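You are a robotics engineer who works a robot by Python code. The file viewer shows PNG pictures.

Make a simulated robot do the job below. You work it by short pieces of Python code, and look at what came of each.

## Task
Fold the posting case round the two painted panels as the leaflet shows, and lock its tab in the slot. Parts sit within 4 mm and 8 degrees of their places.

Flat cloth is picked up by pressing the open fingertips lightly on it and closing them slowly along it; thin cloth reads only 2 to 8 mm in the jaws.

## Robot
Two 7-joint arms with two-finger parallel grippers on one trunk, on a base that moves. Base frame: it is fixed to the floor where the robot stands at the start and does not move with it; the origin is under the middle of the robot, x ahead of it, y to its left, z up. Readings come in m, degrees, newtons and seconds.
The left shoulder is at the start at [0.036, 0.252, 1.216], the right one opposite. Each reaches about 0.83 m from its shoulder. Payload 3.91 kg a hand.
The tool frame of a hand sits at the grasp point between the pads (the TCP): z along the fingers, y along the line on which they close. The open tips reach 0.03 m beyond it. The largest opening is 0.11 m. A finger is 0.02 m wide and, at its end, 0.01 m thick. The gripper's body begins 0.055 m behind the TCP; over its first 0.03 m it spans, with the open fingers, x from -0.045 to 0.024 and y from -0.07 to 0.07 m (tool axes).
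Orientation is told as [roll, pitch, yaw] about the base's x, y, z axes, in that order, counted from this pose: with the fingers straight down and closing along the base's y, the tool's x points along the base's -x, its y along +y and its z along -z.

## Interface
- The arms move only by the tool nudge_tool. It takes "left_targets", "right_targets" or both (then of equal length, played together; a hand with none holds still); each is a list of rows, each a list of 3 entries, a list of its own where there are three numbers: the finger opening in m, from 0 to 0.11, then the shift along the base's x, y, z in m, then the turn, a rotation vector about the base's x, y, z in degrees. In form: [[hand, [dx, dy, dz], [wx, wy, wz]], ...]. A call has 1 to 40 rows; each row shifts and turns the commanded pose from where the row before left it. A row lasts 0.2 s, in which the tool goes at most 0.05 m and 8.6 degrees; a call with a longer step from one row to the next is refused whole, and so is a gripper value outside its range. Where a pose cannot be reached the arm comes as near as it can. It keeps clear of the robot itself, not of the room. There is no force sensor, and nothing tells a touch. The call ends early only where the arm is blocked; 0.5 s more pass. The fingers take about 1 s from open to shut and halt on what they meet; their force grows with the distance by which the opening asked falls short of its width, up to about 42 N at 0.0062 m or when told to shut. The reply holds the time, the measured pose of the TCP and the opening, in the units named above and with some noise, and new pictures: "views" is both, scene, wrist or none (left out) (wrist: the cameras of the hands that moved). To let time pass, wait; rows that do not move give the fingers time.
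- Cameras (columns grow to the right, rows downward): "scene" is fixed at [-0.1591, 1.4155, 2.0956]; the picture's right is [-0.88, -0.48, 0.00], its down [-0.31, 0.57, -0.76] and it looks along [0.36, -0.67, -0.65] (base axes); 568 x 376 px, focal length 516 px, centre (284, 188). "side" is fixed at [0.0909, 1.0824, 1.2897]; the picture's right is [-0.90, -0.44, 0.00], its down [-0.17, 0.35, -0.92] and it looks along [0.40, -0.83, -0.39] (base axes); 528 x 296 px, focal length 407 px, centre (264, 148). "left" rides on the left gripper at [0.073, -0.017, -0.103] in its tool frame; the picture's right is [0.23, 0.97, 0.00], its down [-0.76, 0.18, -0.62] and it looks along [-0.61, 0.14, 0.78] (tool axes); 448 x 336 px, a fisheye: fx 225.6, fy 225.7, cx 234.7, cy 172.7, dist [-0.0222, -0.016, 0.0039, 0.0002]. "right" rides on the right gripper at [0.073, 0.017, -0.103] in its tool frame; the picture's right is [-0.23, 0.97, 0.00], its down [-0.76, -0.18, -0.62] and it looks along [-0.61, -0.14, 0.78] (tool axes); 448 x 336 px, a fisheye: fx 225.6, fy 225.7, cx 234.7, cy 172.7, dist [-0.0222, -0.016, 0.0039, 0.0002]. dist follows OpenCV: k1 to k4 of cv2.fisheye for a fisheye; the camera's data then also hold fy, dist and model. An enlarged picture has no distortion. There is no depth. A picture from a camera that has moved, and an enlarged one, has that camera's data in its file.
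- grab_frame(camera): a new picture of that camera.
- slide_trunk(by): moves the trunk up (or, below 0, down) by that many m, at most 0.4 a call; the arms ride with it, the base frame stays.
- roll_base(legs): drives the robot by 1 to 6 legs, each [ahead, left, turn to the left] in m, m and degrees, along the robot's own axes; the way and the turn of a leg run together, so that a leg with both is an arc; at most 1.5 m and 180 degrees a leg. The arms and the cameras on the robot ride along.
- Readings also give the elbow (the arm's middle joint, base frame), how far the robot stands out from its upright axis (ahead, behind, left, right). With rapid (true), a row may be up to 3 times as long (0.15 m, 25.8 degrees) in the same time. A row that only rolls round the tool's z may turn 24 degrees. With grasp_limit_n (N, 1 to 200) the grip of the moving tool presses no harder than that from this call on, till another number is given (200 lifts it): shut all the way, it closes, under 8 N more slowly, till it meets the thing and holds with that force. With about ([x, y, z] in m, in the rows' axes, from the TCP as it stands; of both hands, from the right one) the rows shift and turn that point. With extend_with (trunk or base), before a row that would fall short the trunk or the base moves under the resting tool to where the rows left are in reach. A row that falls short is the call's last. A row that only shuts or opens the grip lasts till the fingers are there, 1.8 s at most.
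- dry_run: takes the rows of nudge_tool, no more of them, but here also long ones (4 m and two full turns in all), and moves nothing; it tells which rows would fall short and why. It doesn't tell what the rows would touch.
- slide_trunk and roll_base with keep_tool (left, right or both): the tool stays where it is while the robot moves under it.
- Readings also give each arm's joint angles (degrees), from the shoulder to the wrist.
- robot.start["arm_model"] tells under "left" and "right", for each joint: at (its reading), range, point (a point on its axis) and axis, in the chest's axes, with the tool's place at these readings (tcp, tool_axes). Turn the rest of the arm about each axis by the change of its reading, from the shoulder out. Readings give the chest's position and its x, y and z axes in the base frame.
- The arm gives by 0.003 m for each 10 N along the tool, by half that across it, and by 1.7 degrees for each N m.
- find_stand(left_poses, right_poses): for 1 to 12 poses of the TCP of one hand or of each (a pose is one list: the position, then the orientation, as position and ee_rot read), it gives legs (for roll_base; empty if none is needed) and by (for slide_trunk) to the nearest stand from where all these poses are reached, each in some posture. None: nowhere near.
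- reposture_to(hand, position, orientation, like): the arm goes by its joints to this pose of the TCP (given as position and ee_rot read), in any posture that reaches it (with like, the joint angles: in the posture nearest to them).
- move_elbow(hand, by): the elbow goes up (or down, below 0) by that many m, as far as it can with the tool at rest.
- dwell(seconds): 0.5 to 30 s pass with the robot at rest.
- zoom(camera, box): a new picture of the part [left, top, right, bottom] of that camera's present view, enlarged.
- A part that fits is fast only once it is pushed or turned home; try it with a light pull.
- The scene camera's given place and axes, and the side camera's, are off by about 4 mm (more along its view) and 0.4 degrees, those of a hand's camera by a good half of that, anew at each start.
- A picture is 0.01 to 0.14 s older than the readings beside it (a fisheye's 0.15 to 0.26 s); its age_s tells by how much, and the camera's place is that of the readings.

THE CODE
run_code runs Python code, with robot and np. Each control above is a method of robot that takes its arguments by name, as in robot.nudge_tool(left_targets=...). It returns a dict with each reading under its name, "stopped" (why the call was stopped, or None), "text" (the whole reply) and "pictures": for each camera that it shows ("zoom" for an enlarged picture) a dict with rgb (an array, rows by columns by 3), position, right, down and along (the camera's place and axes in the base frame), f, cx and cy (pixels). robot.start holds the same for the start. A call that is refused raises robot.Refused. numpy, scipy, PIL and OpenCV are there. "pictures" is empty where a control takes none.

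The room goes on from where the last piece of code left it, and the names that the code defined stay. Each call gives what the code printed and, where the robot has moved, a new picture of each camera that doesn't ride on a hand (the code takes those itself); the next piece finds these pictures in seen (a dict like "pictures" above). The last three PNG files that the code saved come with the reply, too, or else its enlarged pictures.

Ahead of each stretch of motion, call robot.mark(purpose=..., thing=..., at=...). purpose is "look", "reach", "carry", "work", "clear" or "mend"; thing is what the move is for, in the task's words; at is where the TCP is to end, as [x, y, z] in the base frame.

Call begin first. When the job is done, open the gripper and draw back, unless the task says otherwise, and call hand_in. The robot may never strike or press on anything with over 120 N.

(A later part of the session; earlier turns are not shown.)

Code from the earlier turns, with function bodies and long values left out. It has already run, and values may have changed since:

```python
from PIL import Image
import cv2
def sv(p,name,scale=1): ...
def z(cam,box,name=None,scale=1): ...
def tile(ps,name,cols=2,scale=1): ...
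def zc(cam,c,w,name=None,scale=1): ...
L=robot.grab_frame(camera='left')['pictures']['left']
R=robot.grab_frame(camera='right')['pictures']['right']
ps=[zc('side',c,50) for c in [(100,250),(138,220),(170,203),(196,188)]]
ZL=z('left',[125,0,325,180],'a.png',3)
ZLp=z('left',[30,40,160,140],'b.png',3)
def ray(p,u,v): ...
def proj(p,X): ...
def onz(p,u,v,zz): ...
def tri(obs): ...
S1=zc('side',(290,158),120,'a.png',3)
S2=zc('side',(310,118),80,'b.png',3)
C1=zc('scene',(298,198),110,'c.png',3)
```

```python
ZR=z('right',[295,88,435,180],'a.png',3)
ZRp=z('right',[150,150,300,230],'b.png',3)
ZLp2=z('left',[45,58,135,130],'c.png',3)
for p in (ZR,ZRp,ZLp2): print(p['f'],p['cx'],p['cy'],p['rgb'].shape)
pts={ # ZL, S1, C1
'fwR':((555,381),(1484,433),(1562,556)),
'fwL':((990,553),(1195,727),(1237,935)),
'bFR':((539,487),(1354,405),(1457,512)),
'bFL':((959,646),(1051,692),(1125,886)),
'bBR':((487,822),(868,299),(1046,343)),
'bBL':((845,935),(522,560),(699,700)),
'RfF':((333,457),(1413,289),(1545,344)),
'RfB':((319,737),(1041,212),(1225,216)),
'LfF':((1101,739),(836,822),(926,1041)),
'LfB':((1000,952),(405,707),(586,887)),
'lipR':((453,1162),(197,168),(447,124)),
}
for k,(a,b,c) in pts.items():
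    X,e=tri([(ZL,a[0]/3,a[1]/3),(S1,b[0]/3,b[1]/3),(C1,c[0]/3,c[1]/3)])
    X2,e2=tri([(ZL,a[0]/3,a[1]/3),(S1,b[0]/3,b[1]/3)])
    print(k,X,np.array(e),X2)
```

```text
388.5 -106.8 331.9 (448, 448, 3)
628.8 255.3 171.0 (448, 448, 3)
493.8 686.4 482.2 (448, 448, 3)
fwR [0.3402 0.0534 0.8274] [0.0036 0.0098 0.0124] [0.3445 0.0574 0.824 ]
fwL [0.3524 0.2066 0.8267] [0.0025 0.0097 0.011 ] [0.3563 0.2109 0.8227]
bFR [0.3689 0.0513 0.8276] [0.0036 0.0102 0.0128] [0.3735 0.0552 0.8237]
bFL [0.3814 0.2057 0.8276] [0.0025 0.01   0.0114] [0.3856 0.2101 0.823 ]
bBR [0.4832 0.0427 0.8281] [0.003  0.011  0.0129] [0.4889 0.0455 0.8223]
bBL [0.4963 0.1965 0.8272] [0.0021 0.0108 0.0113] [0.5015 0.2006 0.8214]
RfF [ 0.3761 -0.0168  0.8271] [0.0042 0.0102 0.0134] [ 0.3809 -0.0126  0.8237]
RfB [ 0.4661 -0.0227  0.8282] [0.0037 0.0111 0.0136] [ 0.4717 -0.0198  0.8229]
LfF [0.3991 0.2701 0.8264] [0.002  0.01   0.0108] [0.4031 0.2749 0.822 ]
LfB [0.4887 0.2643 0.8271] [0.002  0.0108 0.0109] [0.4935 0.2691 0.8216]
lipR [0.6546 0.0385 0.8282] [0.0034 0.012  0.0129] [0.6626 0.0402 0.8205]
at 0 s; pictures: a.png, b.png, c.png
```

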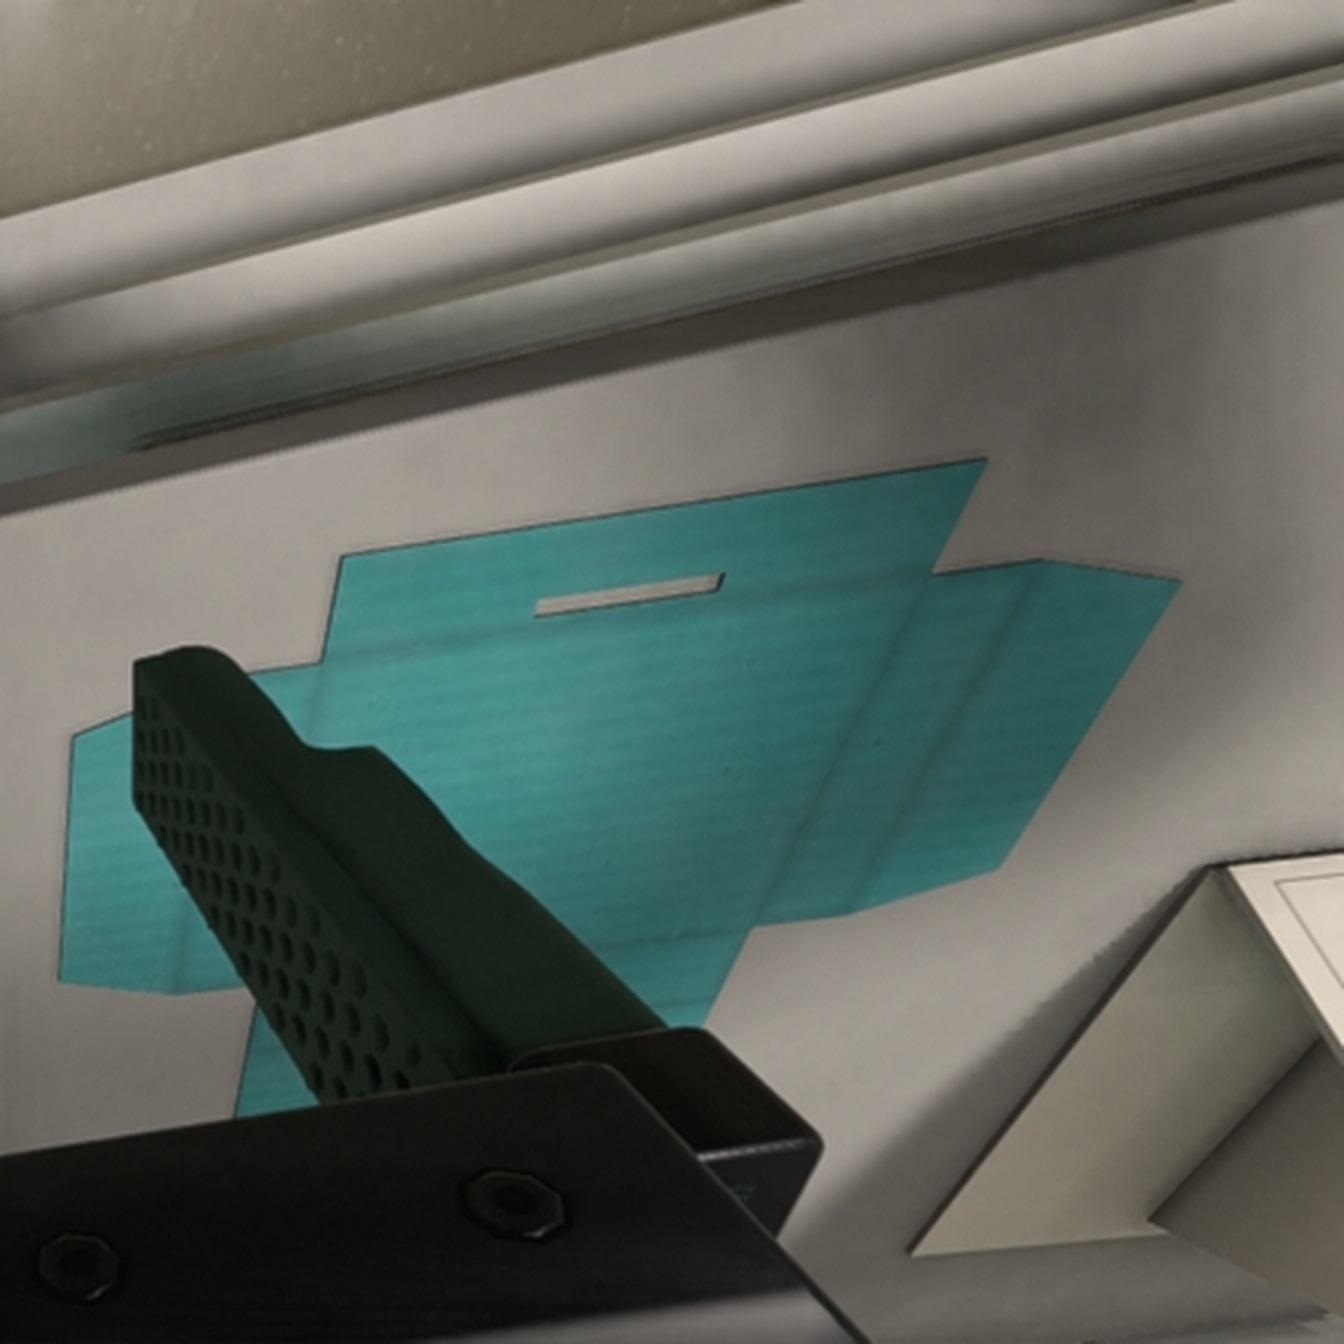

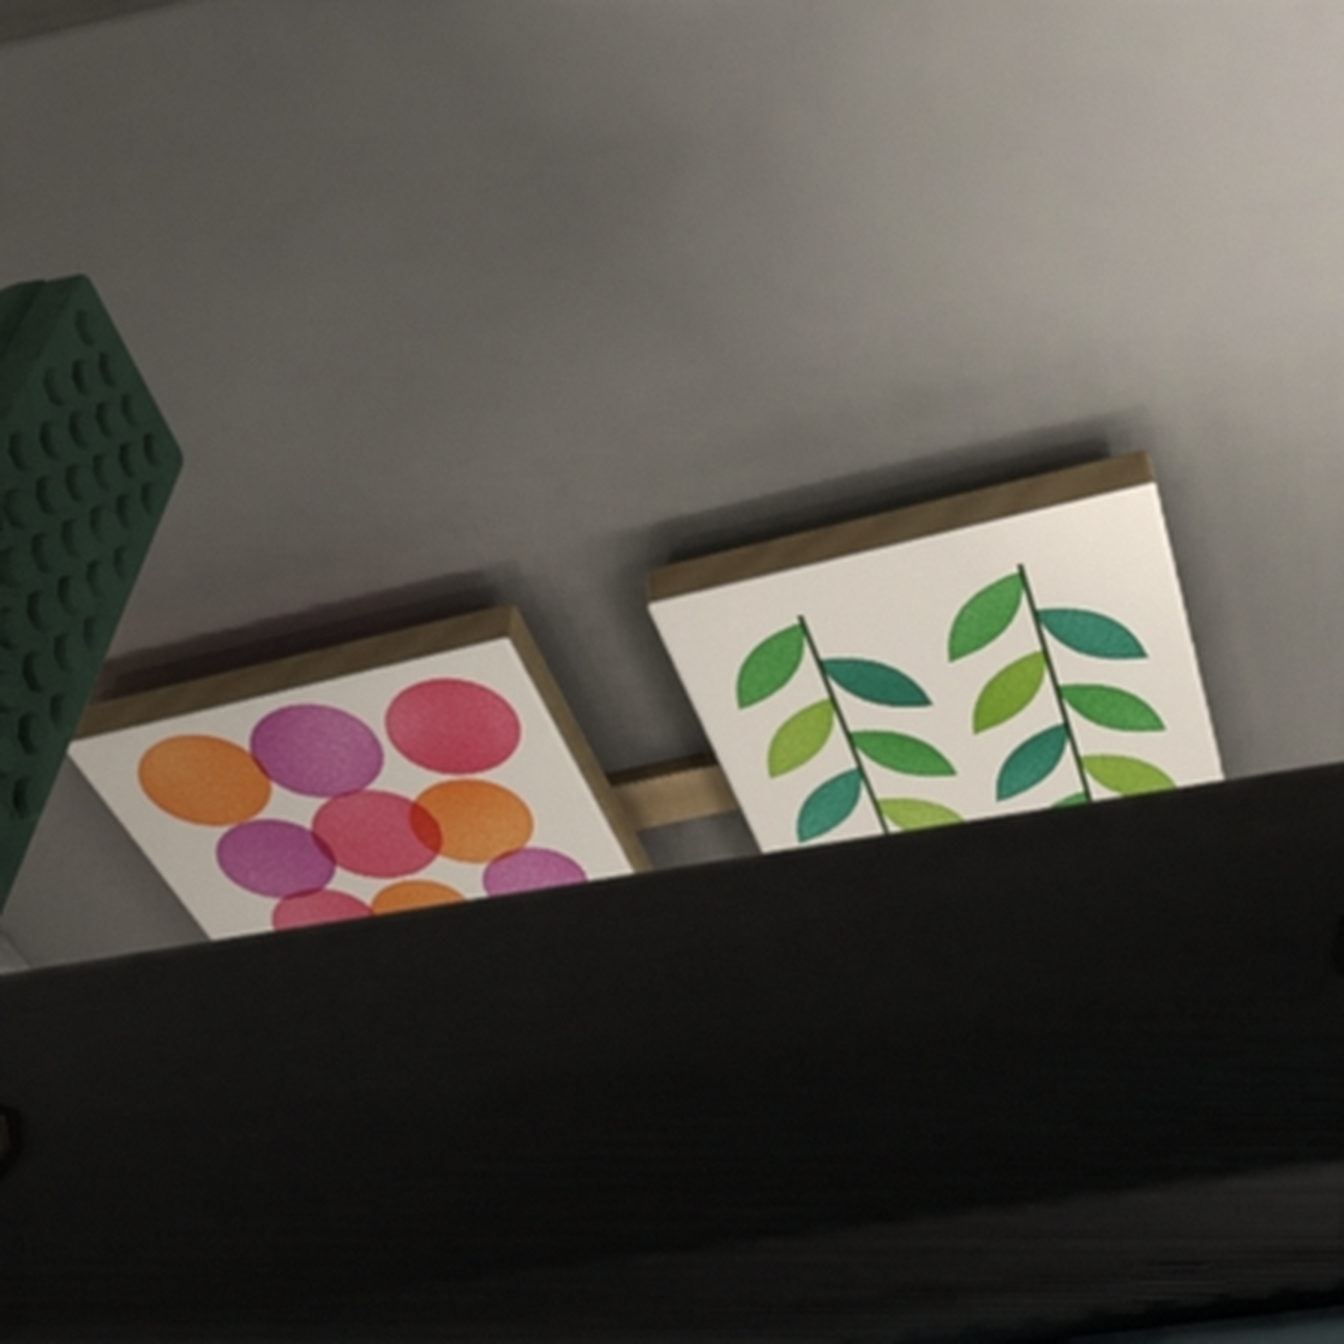

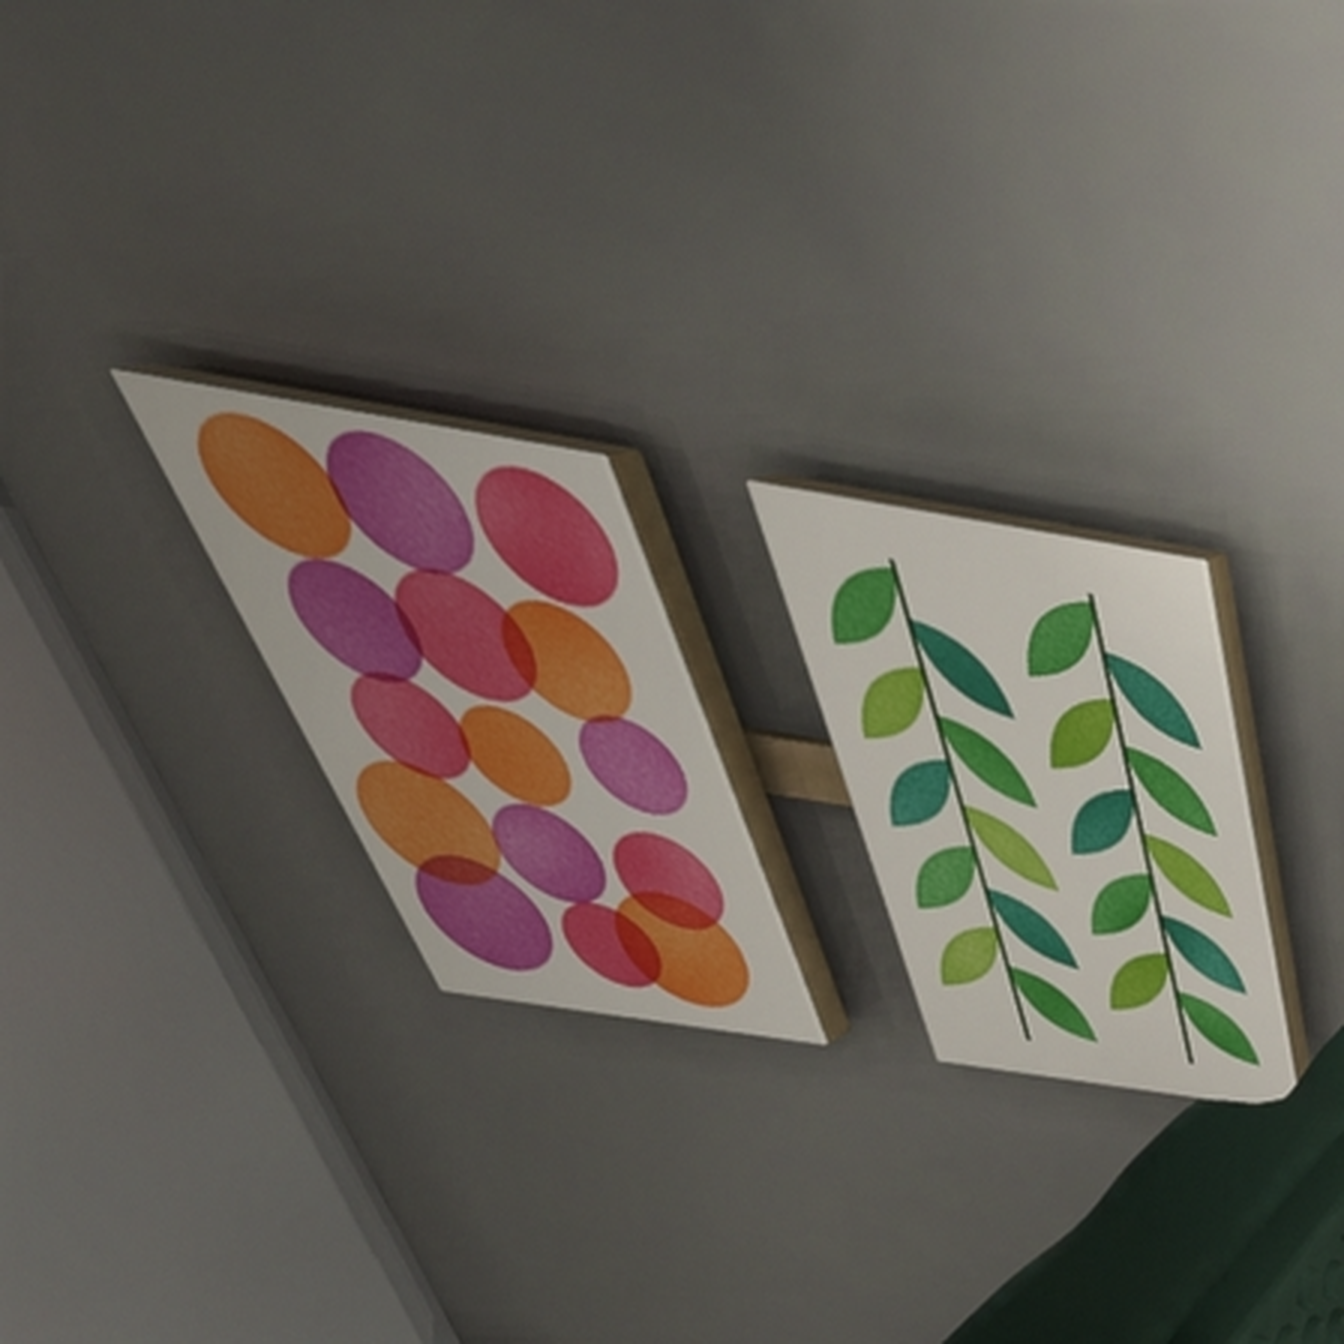

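```python
from scipy.optimize import least_squares
from scipy.spatial.transform import Rotation as Rot
def corr(p,d):
    # d: 3 shift (cam axes), 3 rot (cam axes, rad)
    A=np.stack([p['right'],p['down'],p['along']],1)
    A2=A@Rot.from_rotvec(d[3:6]).as_matrix()
    q=dict(p); q['position']=np.array(p['position'])+A@d[:3]; q['right'],q['down'],q['along']=A2.T
    return q
obs=[] # name, cam, pic, u,v
for k,(a,b,c) in pts.items():
    obs+= [(k,'left',ZL,*a),(k,'side',S1,*b),(k,'scene',C1,*c)]
for k,a in {'fwR':(342,556),'fwL':(987,459),'bFR':(323,662),'bFL':(932,575),'bBL':(752,926),'RfF':(73,737),'RfB':(59,981),'LfF':(1182,581),'LfB':(1000,869)}.items():
    obs.append((k,'right',ZR,*a))
for k,a in {'p1FL':(1206,561),'p1FR':(747,481),'p1BR':(938,1060),'p2FL':(608,456),'p2FR':(111,370),'p2BR':(442,990),'p2BL':(826,1044)}.items(): obs.append((k,'left',ZLp2,*a))
for k,a in {'p1FL':(1156,484),'p1FR':(648,605),'p2FL':(509,638),'p2FR':(68,746)}.items(): obs.append((k,'right',ZRp,*a))
for k,a in {'p1FL':(1066,690),'p1FR':(1217,485),'p1BR':(388,381),'p1BL':(184,572),'p2FL':(1257,432),'p2FR':(1386,260),'p2BR':(613,173),'p2BL':(442,334)}.items(): obs.append((k,'side',S2,*a))
names=sorted(set(o[0] for o in obs)); cams=['left','right','side','scene']
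X0={}
for n in names:
    oo=[(o[2],o[3]/3,o[4]/3) for o in obs if o[0]==n]
    X0[n]=tri(oo)[0] if len(oo)>1 else onz(*oo[0],0.85)
def grp(n): return 1 if n.startswith('p1') else 2 if n.startswith('p2') else 0
def unpack(x):
    D={c:x[6*i:6*i+6] for i,c in enumerate(cams)}
    zs=x[24:27]
    P={n:np.array([x[27+2*i],x[28+2*i],zs[grp(n)]]) for i,n in enumerate(names)}
    return D,P
def res(x):
    D,P=unpack(x); r=[]
    for n,c,p,u,v in obs:
        r+=list((proj(corr(p,D[c]),P[n])[0]-np.array([u,v])/3)/0.5)
    for c in cams:
        s=1 if c in('side','scene') else 0.55
        r+=list(D[c][:3]/(np.array([0.003,0.003,0.006])*s))+list(D[c][3:]/(np.radians(0.3)*s))
    return np.array(r)
x0=np.r_[np.zeros(24),0.825,0.85,0.85,np.concatenate([X0[n][:2] for n in names])]
sol=least_squares(res,x0,x_scale=0.001)
D,P=unpack(sol.x)
print(sol.cost, np.abs(res(sol.x)[:-24]).max())
for c in cams: print(c,D[c][:3]*1000,np.degrees(D[c][3:]))
for n in names: print(n,P[n])
cov=np.linalg.inv(sol.jac.T@sol.jac); print(np.sqrt(np.diag(cov))[24:31])
```

```text
17.07198587746151 1.2294796660402199
left [-0.5861  1.2454  0.2505] [-0.1644  0.0585 -0.0286]
right [ 0.0786 -0.4645 -1.0722] [ 0.0363 -0.1455  0.1665]
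side [1.936  0.2078 0.3772] [-0.0923  0.1406  0.0631]
scene [-0.3477  2.3045  0.916 ] [-0.249  -0.4774 -0.1772]
LfB [0.4929 0.2684 0.8213]
LfF [0.4021 0.2749 0.8213]
RfB [ 0.4707 -0.0211  0.8213]
RfF [ 0.3798 -0.0141  0.8213]
bBL [0.5004 0.2003 0.8213]
bBR [0.4878 0.0449 0.8213]
bFL [0.3848 0.2092 0.8213]
bFR [0.3725 0.054  0.8213]
fwL [0.3555 0.2107 0.8213]
fwR [0.3435 0.0562 0.8213]
lipR [0.6608 0.0404 0.8213]
p1BL [ 0.5867 -0.0575  0.8433]
p1BR [ 0.5944 -0.1625  0.8433]
p1FL [ 0.44   -0.0685  0.8433]
p1FR [ 0.4476 -0.1729  0.8433]
p2BL [ 0.5966 -0.1934  0.8431]
p2BR [ 0.6043 -0.2974  0.8431]
p2FL [ 0.4498 -0.2034  0.8431]
p2FR [ 0.4574 -0.3076  0.8431]
[0.002  0.002  0.0021 0.0018 0.0014 0.0016 0.0013]
at 0 s; pictures: none, as the robot has not moved
```

```python
cB=(P['bFR']+P['bFL']+P['bBR']+P['bBL'])/4
dv=(P['LfF']-P['RfF'])+(P['LfB']-P['RfB']); yawB=np.arctan2(-dv[0],dv[1]); print(cB,np.degrees(yawB))
def Rz(a): return Rot.from_euler('z',a).as_matrix()
RB=Rz(yawB)
for n in names:
    if grp(n)==0: print(n,(RB.T@(P[n]-cB))*1000)
def rect(p,c,Rm,ur,vr,res=0.0002,zz=0,grid=0.01):
    # image: up = +u, left = +v
    us=np.arange(ur[1],ur[0],-res); vs=np.arange(vr[1],vr[0],-res)
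    U,V=np.meshgrid(us,vs,indexing='ij')
    X=c+np.stack([U,V,np.full_like(U,zz)],-1).reshape(-1,3)@Rm.T
    uv=proj(p,X).reshape(*U.shape,2).astype(np.float32)
    im=cv2.remap(p['rgb'],uv[...,0]-0.5,uv[...,1]-0.5,cv2.INTER_CUBIC)
    im=np.ascontiguousarray(im)
    if grid:
        for u in np.arange(np.ceil(ur[0]/grid)*grid,ur[1],grid):
            y=int(round((ur[1]-u)/res)); cv2.line(im,(0,y),(12,y),(255,255,0),1); cv2.putText(im,'%d'%round(u*1000),(14,y+4),0,0.4,(255,255,0),1)
        for v in np.arange(np.ceil(vr[0]/grid)*grid,vr[1],grid):
            x=int(round((vr[1]-v)/res)); cv2.line(im,(x,0),(x,12),(255,255,0),1); cv2.putText(im,'%d'%round(v*1000),(x-10,24),0,0.35,(255,255,0),1)
    return im
im=rect(corr(C1,D['scene']),cB,RB,(-0.1,0.26),(-0.16,0.16),0.00025)
Image.fromarray(im).save('a.png')
Ct=zc('scene',(260,183),40); Cs=zc('scene',(328,210),40)
im1=rect(corr(Ct,D['scene']),cB,RB,(0.19,0.25),(-0.05,0.05),0.0001,grid=0.005)
im2=rect(corr(Cs,D['scene']),cB,RB,(-0.1,-0.04),(-0.05,0.05),0.0001,grid=0.005)
tile([im1,im2],'b.png',1)
```

```text
[0.4364 0.1271 0.8213] -4.402040314182703
LfB [ 45.5291 145.2362   0.    ]
LfF [-45.4933 144.7251   0.    ]
RfB [  45.6202 -145.1731    0.    ]
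RfF [ -45.5843 -145.162     0.    ]
bBL [58.1934 77.8933  0.    ]
bBR [ 57.5909 -78.0568   0.    ]
bFL [-57.7291  77.9207   0.    ]
bFR [-58.0552 -77.7571   0.    ]
fwL [-87.0738  77.1416   0.    ]
fwR [-87.1377 -77.7969   0.    ]
lipR [230.388 -69.183   0.   ]
at 0 s; pictures: a.png, b.png
```

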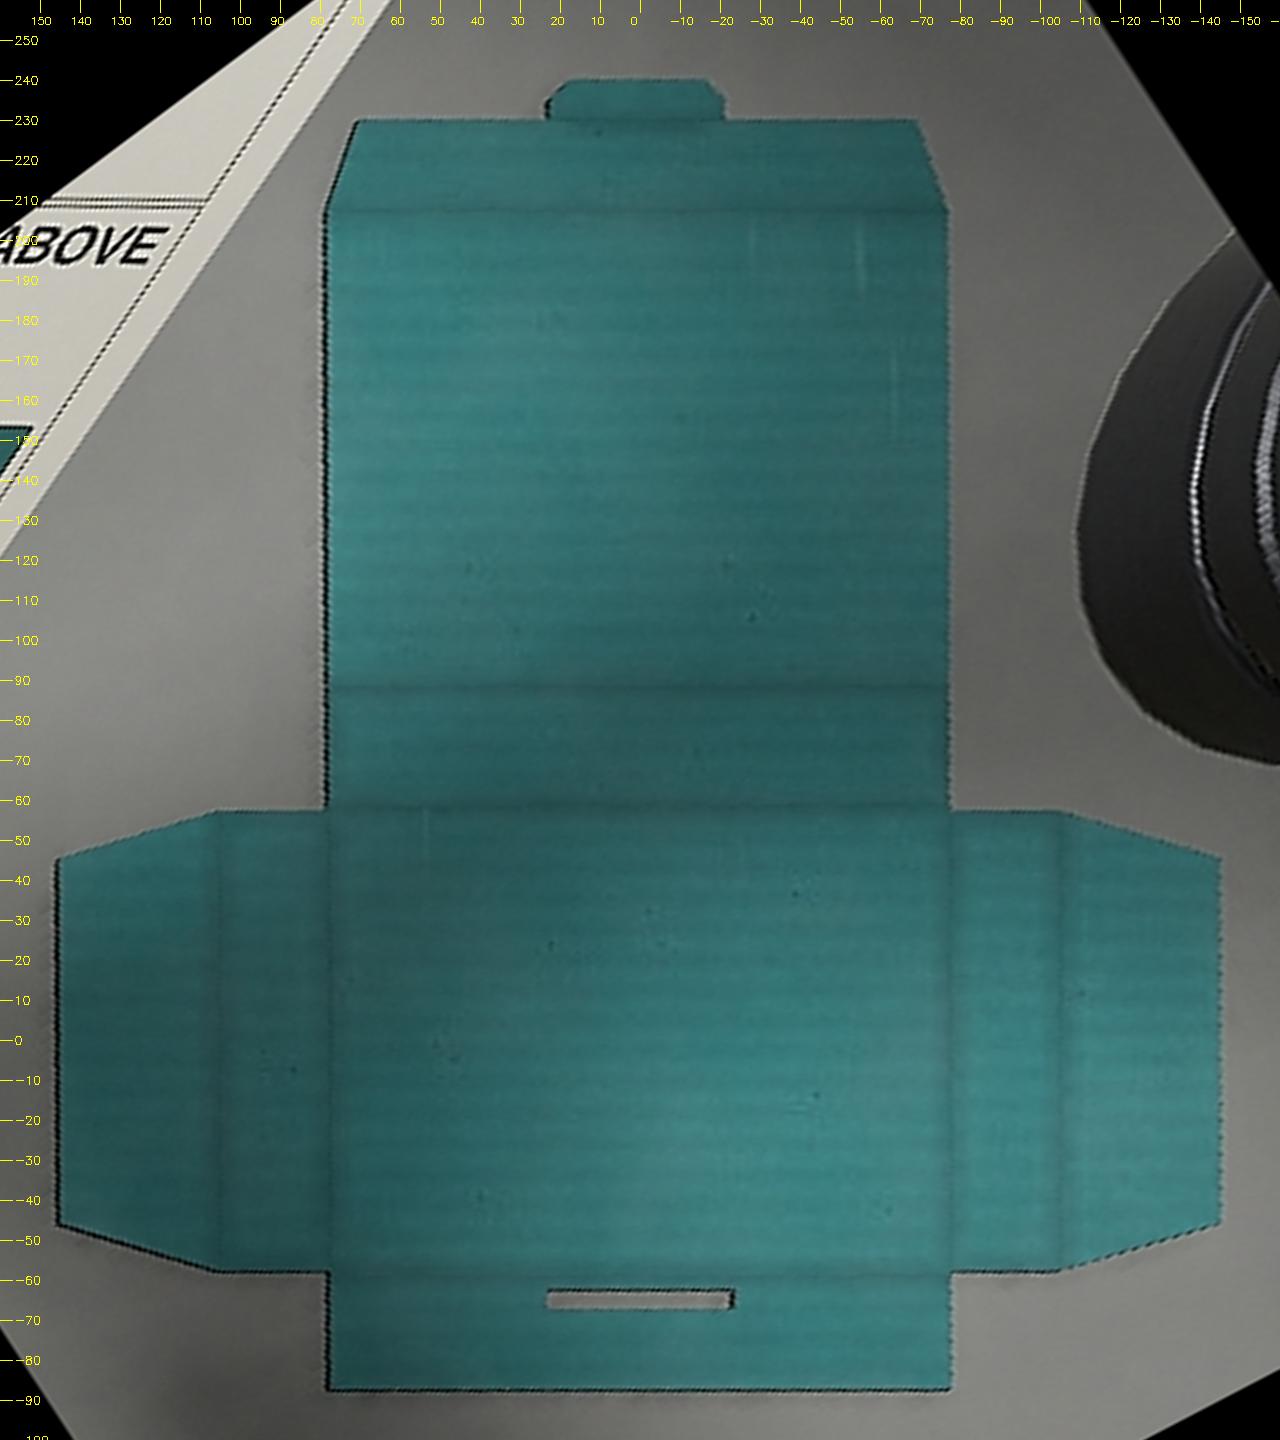

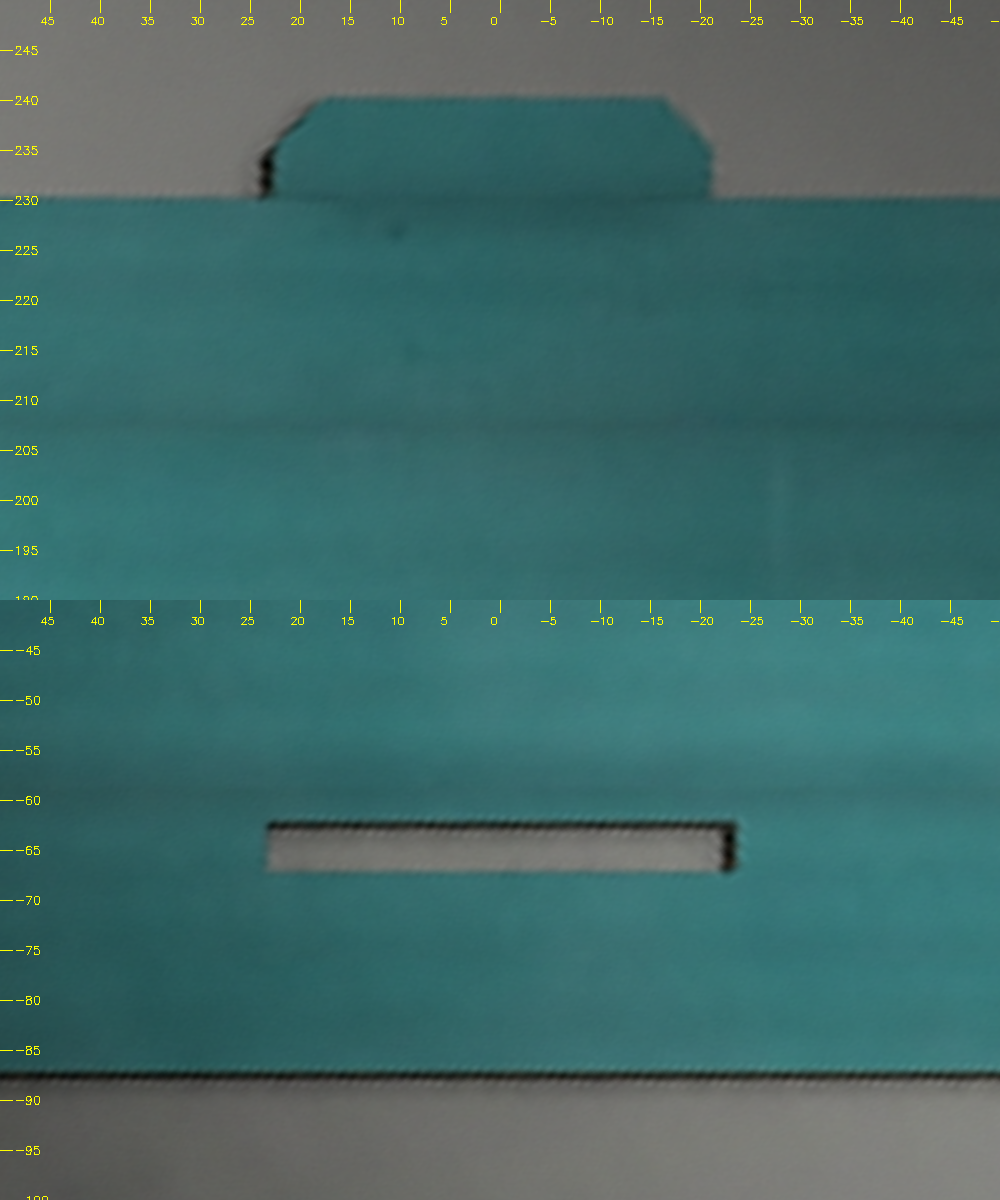

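```python
ps=[zc('side',(315,35),70),zc('side',(385,68),70),zc('side',(250,160),60),zc('side',(300,180),50)]
tile(ps,'a.png',2,1.5)
ps=[z('left',[100,95,170,165]),z('left',[295,130,365,200]),z('right',[120,135,190,205]),z('right',[305,100,375,170])]
tile(ps,'b.png',2,1.5)
Sfull=robot.start['pictures']['side']; Cfull=robot.start['pictures']['scene']
Lc=corr(ZL,D['left'])
for uv in [(0,80),(600,270),(1343,497),(1120,1012),(948,1308),(500,1343)]:
    print(uv,onz(Lc,uv[0]/3,uv[1]/3,0.820))
Lc=corr(ZLp,D['left'])
for uv in [(222,460),(680,1343)]:
    print(uv,onz(Lc,uv[0]/3,uv[1]/3,0.820))
Cc=corr(Cfull,D['scene'])
for uv in [(268,228),(187,312),(140,284),(296,136),(30,374)]:
    print(uv,onz(Cc,*uv,0.820))
Sc=corr(Sfull,D['side'])
print(tri([(Cc,229,154),(Sc,187,70)]),tri([(Cc,134,230),(Sc,2,123)]))
print(onz(Sc,265,101,0.82))
```

```text
(0, 80) [ 0.3136 -0.1058  0.82  ]
(600, 270) [0.314  0.0666 0.82  ]
(1343, 497) [0.3125 0.3229 0.82  ]
(1120, 1012) [0.507  0.3332 0.82  ]
(948, 1308) [0.6976 0.3188 0.82  ]
(500, 1343) [0.7838 0.0734 0.82  ]
(222, 460) [ 0.3139 -0.3696  0.82  ]
(680, 1343) [ 0.7146 -0.3771  0.82  ]
(268, 228) [0.5104 0.3287 0.82  ]
(187, 312) [0.5436 0.7478 0.82  ]
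(140, 284) [0.7361 0.7339 0.82  ]
(296, 136) [ 0.6866 -0.2116  0.82  ]
(30, 374) [0.7903 1.1108 0.82  ]
(array([0.6504, 0.3273, 1.0895]), [np.float64(3.447402065190882e-06), np.float64(3.4474020654204455e-06)]) (array([0.6881, 0.7393, 1.0869]), [np.float64(0.0008630248148158165), np.float64(0.0008630248148159367)])
[ 0.7783 -0.348   0.82  ]
at 0 s; pictures: a.png, b.png
```

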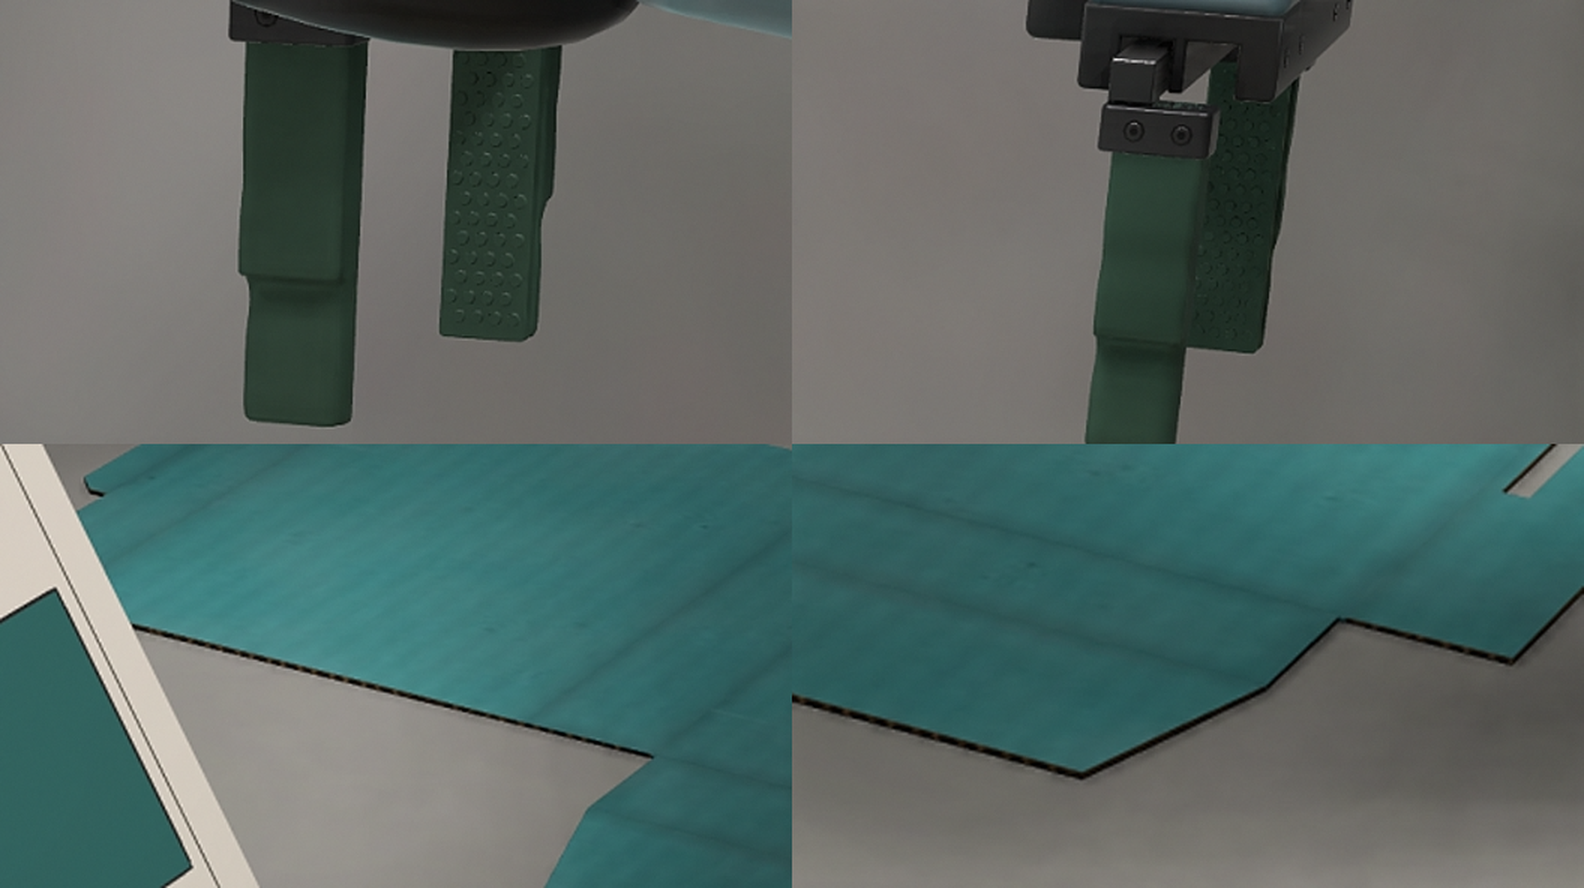

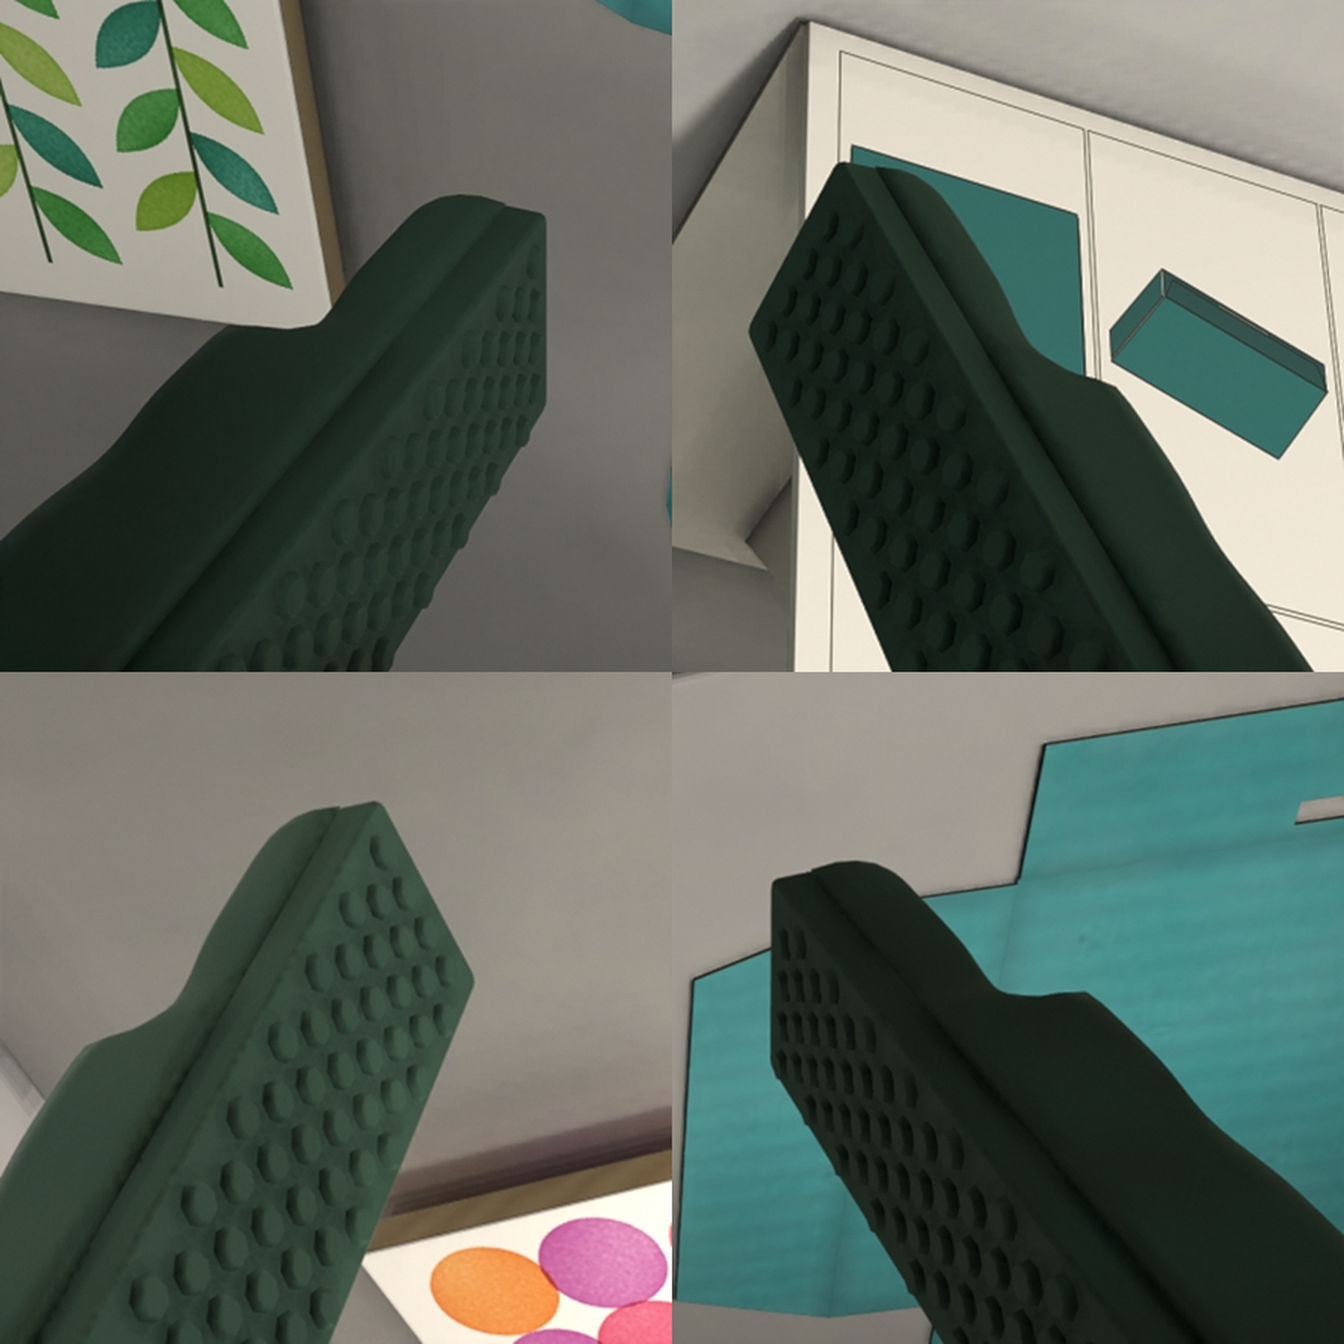

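```python
Lc=corr(ZLp,D['left'])
for uv in [(1045,0),(1070,400),(1090,725)]: print('floor/wall',onz(Lc,uv[0]/3,uv[1]/3,0.0))
for uv in [(365,268),(400,282),(500,320)]: print('floor/wall scene',onz(Cc,*uv,0.0))
for uv in [(480,348),(497,374)]: print('stool foot',onz(Cc,*uv,0.0))
print('stool top',onz(Cc,543,325,0.45),onz(Cc,510,320,0.45))
for uv in [(373,366),(420,372),(380,350),(432,340),(410,335)]: print('foot',onz(Cc,*uv,0.02))
AM=robot.start['arm_model']
R0=np.array([[-1,0,0],[0,1,0],[0,0,-1.]])
def e2R(e): return Rot.from_euler('xyz',e,degrees=True).as_matrix()@R0
def R2e(R): return Rot.from_matrix(R@R0.T).as_euler('xyz',degrees=True)
def fk(side,q,ch):
    m=AM[side]; R=np.eye(3); t=np.zeros(3); ptsj=[]
    for i in range(7):
        a=np.array(m['axis'][i]); a=a/np.linalg.norm(a); p=np.array(m['point'][i])
        ptsj.append(R@p+t)
        Ri=Rot.from_rotvec(a*np.radians(q[i]-m['at'][i])).as_matrix()
        t=R@(p-Ri@p)+t; R=R@Ri
    cp,cA=ch
    tcp=cp+cA@(R@np.array(m['tcp'])+t); TA=cA@R@np.array(m['tool_axes']).T
    return tcp,TA,np.array([cp+cA@p for p in ptsj])
def chest(r): return np.array(r['chest position']),np.array(r['chest axes']).T
st=robot.start
for s in('left','right'):
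    t,A,pj=fk(s,st[s+'_joint angles'],chest(st)); print(t,R2e(A),'\n',pj)
r=robot.dry_run(right_targets=[[0.11,[0.238,-0.007,-0.1],[0,0,4]],[0.11,[0,0,-0.07],[0,0,0]],[0.1,[0,0,0.05],[0,0,0]],[0.1,[-0.08,0.242,0],[0,0,-98]],[0.1,[0,0,-0.06],[0,0,0]]])
print(r)
```

```text
floor/wall [-0.1905 -0.3675  0.    ]
floor/wall [ 0.0168 -0.3683  0.    ]
floor/wall [ 0.2633 -0.3697  0.    ]
floor/wall scene [ 0.3425 -0.3609  0.    ]
floor/wall scene [ 0.1494 -0.36    0.    ]
floor/wall scene [-0.3477 -0.3695  0.    ]
stool foot [-0.299  -0.1695  0.    ]
stool foot [-0.394  -0.0749  0.    ]
stool top [-0.4521 -0.0401  0.45  ] [-0.3401 -0.0037  0.45  ]
foot [0.0936 0.1631 0.02  ]
foot [-0.0963  0.0913  0.02  ]
foot [0.0952 0.0735 0.02  ]
foot [-0.0952 -0.0903  0.02  ]
foot [ 0.0017 -0.0672  0.02  ]
[0.409  0.1391 1.158 ] [-0.0817 -0.0562 -0.0378] 
 [[0.0361 0.1824 1.2173]
 [0.0361 0.2524 1.2173]
 [0.1149 0.3115 1.2338]
 [0.3148 0.4255 1.2807]
 [0.3639 0.3393 1.3075]
 [0.4087 0.1393 1.3481]
 [0.4088 0.1392 1.293 ]]
[ 0.2795 -0.1069  1.0321] [ 0.0706 -0.0639  0.0151] 
 [[ 0.0361 -0.1816  1.2173]
 [ 0.0361 -0.2516  1.2173]
 [ 0.0822 -0.248   1.3057]
 [ 0.2117 -0.2229  1.5001]
 [ 0.2507 -0.177   1.417 ]
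 [ 0.2793 -0.107   1.2221]
 [ 0.2793 -0.107   1.1671]]
{'stopped': None, 'text': 'right hand would fall short: row 4, 5 (row 4: the arm would meet the other arm; short by 0.049 m and 18.0 degrees; another posture of the arm reaches the last pose; with extend_with the robot looks for a place from which the rows are in reach)', 'right hand would fall short': 'row 4, 5 (row 4: the arm would meet the other arm; short by 0.049 m and 18.0 degrees; another posture of the arm reaches the last pose; with extend_with the robot looks for a place from which the rows are in reach)', 'pictures': {}}
at 0 s; pictures: scene, side
```

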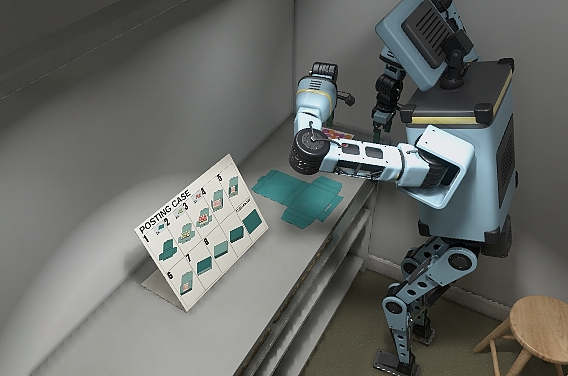

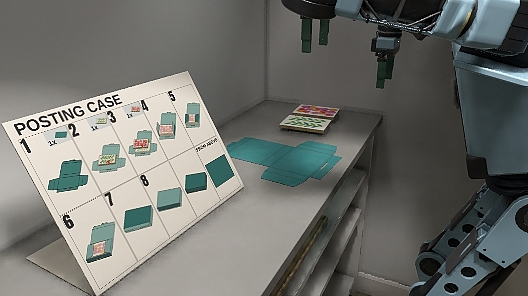

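```python
LIM=np.array(AM['left']['range'])
def ik(side,pos,Rm,ch,q0,wq=0.02,elbow=None):
    q0=np.array(q0,float)
    def f(q):
        t,A,pj=fk(side,q,ch)
        r=list((t-pos)*1000)+list(np.degrees(Rot.from_matrix(A@Rm.T).as_rotvec())*3)+list((q-q0)*wq)
        return np.array(r)
    s=least_squares(f,np.clip(q0,LIM[:,0]+1.1,LIM[:,1]-1.1),bounds=(LIM[:,0]+1,LIM[:,1]-1),max_nfev=60)
    return s.x,np.linalg.norm(s.fun[:6])
def ikall(side,pos,Rm,ch,n=25,seed=0):
    rng=np.random.default_rng(seed); out=[]
    for i in range(n):
        q,e=ik(side,pos,Rm,ch,rng.uniform(LIM[:,0]*0.7,LIM[:,1]*0.7),0.005)
        if e<1: out.append(q)
    return sorted(out,key=lambda q:(np.sign(q[5]),q[0]))
ch0=chest(st); ch1=(ch0[0]+np.array([0,0.21,0]),ch0[1])
for nm,pos,e in [('p1',[0.517,-0.115,0.862],[0,0,4]),('place',[0.436,0.127,0.852],[0,0,-94])]:
    print(nm)
    for q in ikall('right',np.array(pos),e2R(e),ch1,14): print(np.round(q),fk('right',q,ch1)[2][3])
```

```text
p1
[  48.   18.   -8.   85.   21. -113.    3.] [ 0.2237 -0.1395  0.9585]
[  48.   20.  -11.   85.   25. -112.    5.] [ 0.2235 -0.1509  0.963 ]
[  59.  -21.   42.   85.  -42. -105.  -42.] [0.2662 0.0561 0.9954]
[ 59.  39. -43.  85.  54. -97.  24.] [ 0.234 -0.237  1.032]
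[ 115.  -22.  135.   85. -105.  -50.  -58.] [0.3524 0.0632 1.2429]
[ 121.  -16.  146.   85. -117.  -42.  -54.] [0.3575 0.0325 1.2713]
[  74.   47.  -68.   85. -112.   85. -149.] [ 0.2501 -0.2651  1.091 ]
[  93.   48.  -98.   85.  -98.   71. -146.] [ 0.2716 -0.2707  1.156 ]
[  96.   48. -103.   85.  -96.   69. -145.] [ 0.2751 -0.2695  1.1656]
[115. -22. 135.  85.  75.  50. 122.] [0.3524 0.0632 1.2429]
place
[  47.    9.  -40.   97.   27. -114.  140.] [ 0.2222 -0.0717  0.9413]
[  50.   11.  -44.   97.   32. -112.  144.] [ 0.2327 -0.0867  0.9507]
[  57.   17.  -55.   97.   43. -106.  152.] [ 0.2578 -0.1171  0.9788]
[ 122.    6. -144.   97.  105.  -38.  171.] [ 0.3641 -0.056   1.28  ]
[  53.   15.  -50.   97. -142.  109.  -32.] [ 0.2465 -0.1042  0.9652]
[  68.   23.  -70.   97. -125.   96.  -20.] [ 0.2904 -0.1447  1.0265]
[  91.   25. -100.   97. -107.   76.  -10.] [ 0.3378 -0.1531  1.1265]
at 0 s; pictures: none, as the robot has not moved
```

```python
robot.mark(purpose='reach',thing='painted panel with the leaves',at=[0.279,0.092,1.031])
r=robot.roll_base(legs=[[0,0.20,0]])
print(r['text'])
last=r
```

```text
time_s: 3.1
left_position: [0.408, 0.3396, 1.1566]
left_ee_rot: [0.0, 0.0, 0.0]
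left_width: 0.1099
left_joint angles: [119.0, 36.3, -81.0, 111.4, 105.1, -101.1, 77.4]
left_elbow: [0.3145, 0.6271, 1.2802]
right_position: [0.279, 0.093, 1.032]
right_ee_rot: [0.1, -0.1, 0.0]
right_width: 0.1099
right_joint angles: [169.0, -1.0, -146.0, 138.8, -41.7, 22.0, -109.3]
right_elbow: [0.2152, -0.0288, 1.4987]
trunk travel left (down, up): [-0.47, 0.044]
robot x, y, heading: [-0.0036, 0.2024, 0.2]
stands out: [0.454, 0.28, 0.49, 0.318]
chest position: [0.018, 0.1991, 1.2211]
chest axes: [[0.9558, 0.0002, -0.2941], [0.0001, 1.0, 0.001], [0.2941, -0.001, 0.9558]]
at 3 s; pictures: scene, side
```

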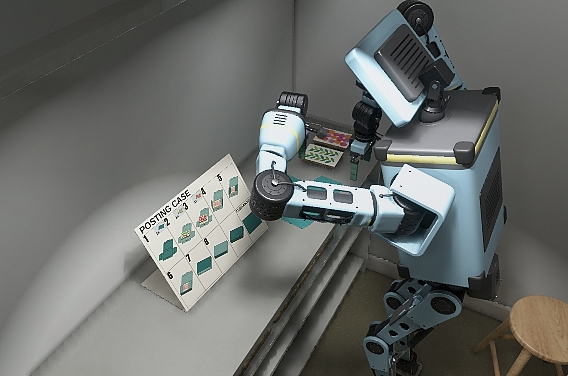

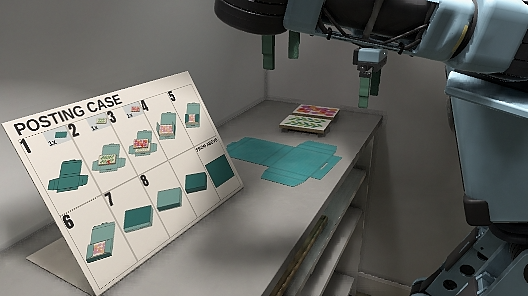

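```python
L2=robot.grab_frame(camera='left')['pictures']['left']; R2=robot.grab_frame(camera='right')['pictures']['right']
def zbox(cam,full,X,margin=6):
    uv=proj(full,X); a=uv.min(0)-margin; b=uv.max(0)+margin
    H,W=full['rgb'].shape[:2]
    return z(cam,[float(max(0,a[0])),float(max(0,a[1])),float(min(W,b[0])),float(min(H,b[1]))])
blankpts=np.array([P[n] for n in names if grp(n)==0]); panpts=np.array([P[n] for n in names if grp(n)>0])
ZL2=zbox('left',L2,blankpts); ZR2=zbox('right',R2,blankpts[:-1]); ZR2p=zbox('right',R2,panpts); ZL2p=zbox('left',L2,panpts)
C2=zc('scene',(328,146),70)
tile([L2,R2,ZL2,ZR2,ZL2p,ZR2p],'a.png',2,1.5); sv(C2,'b.png',2)
```

```text
at 3 s; pictures: b.png
```

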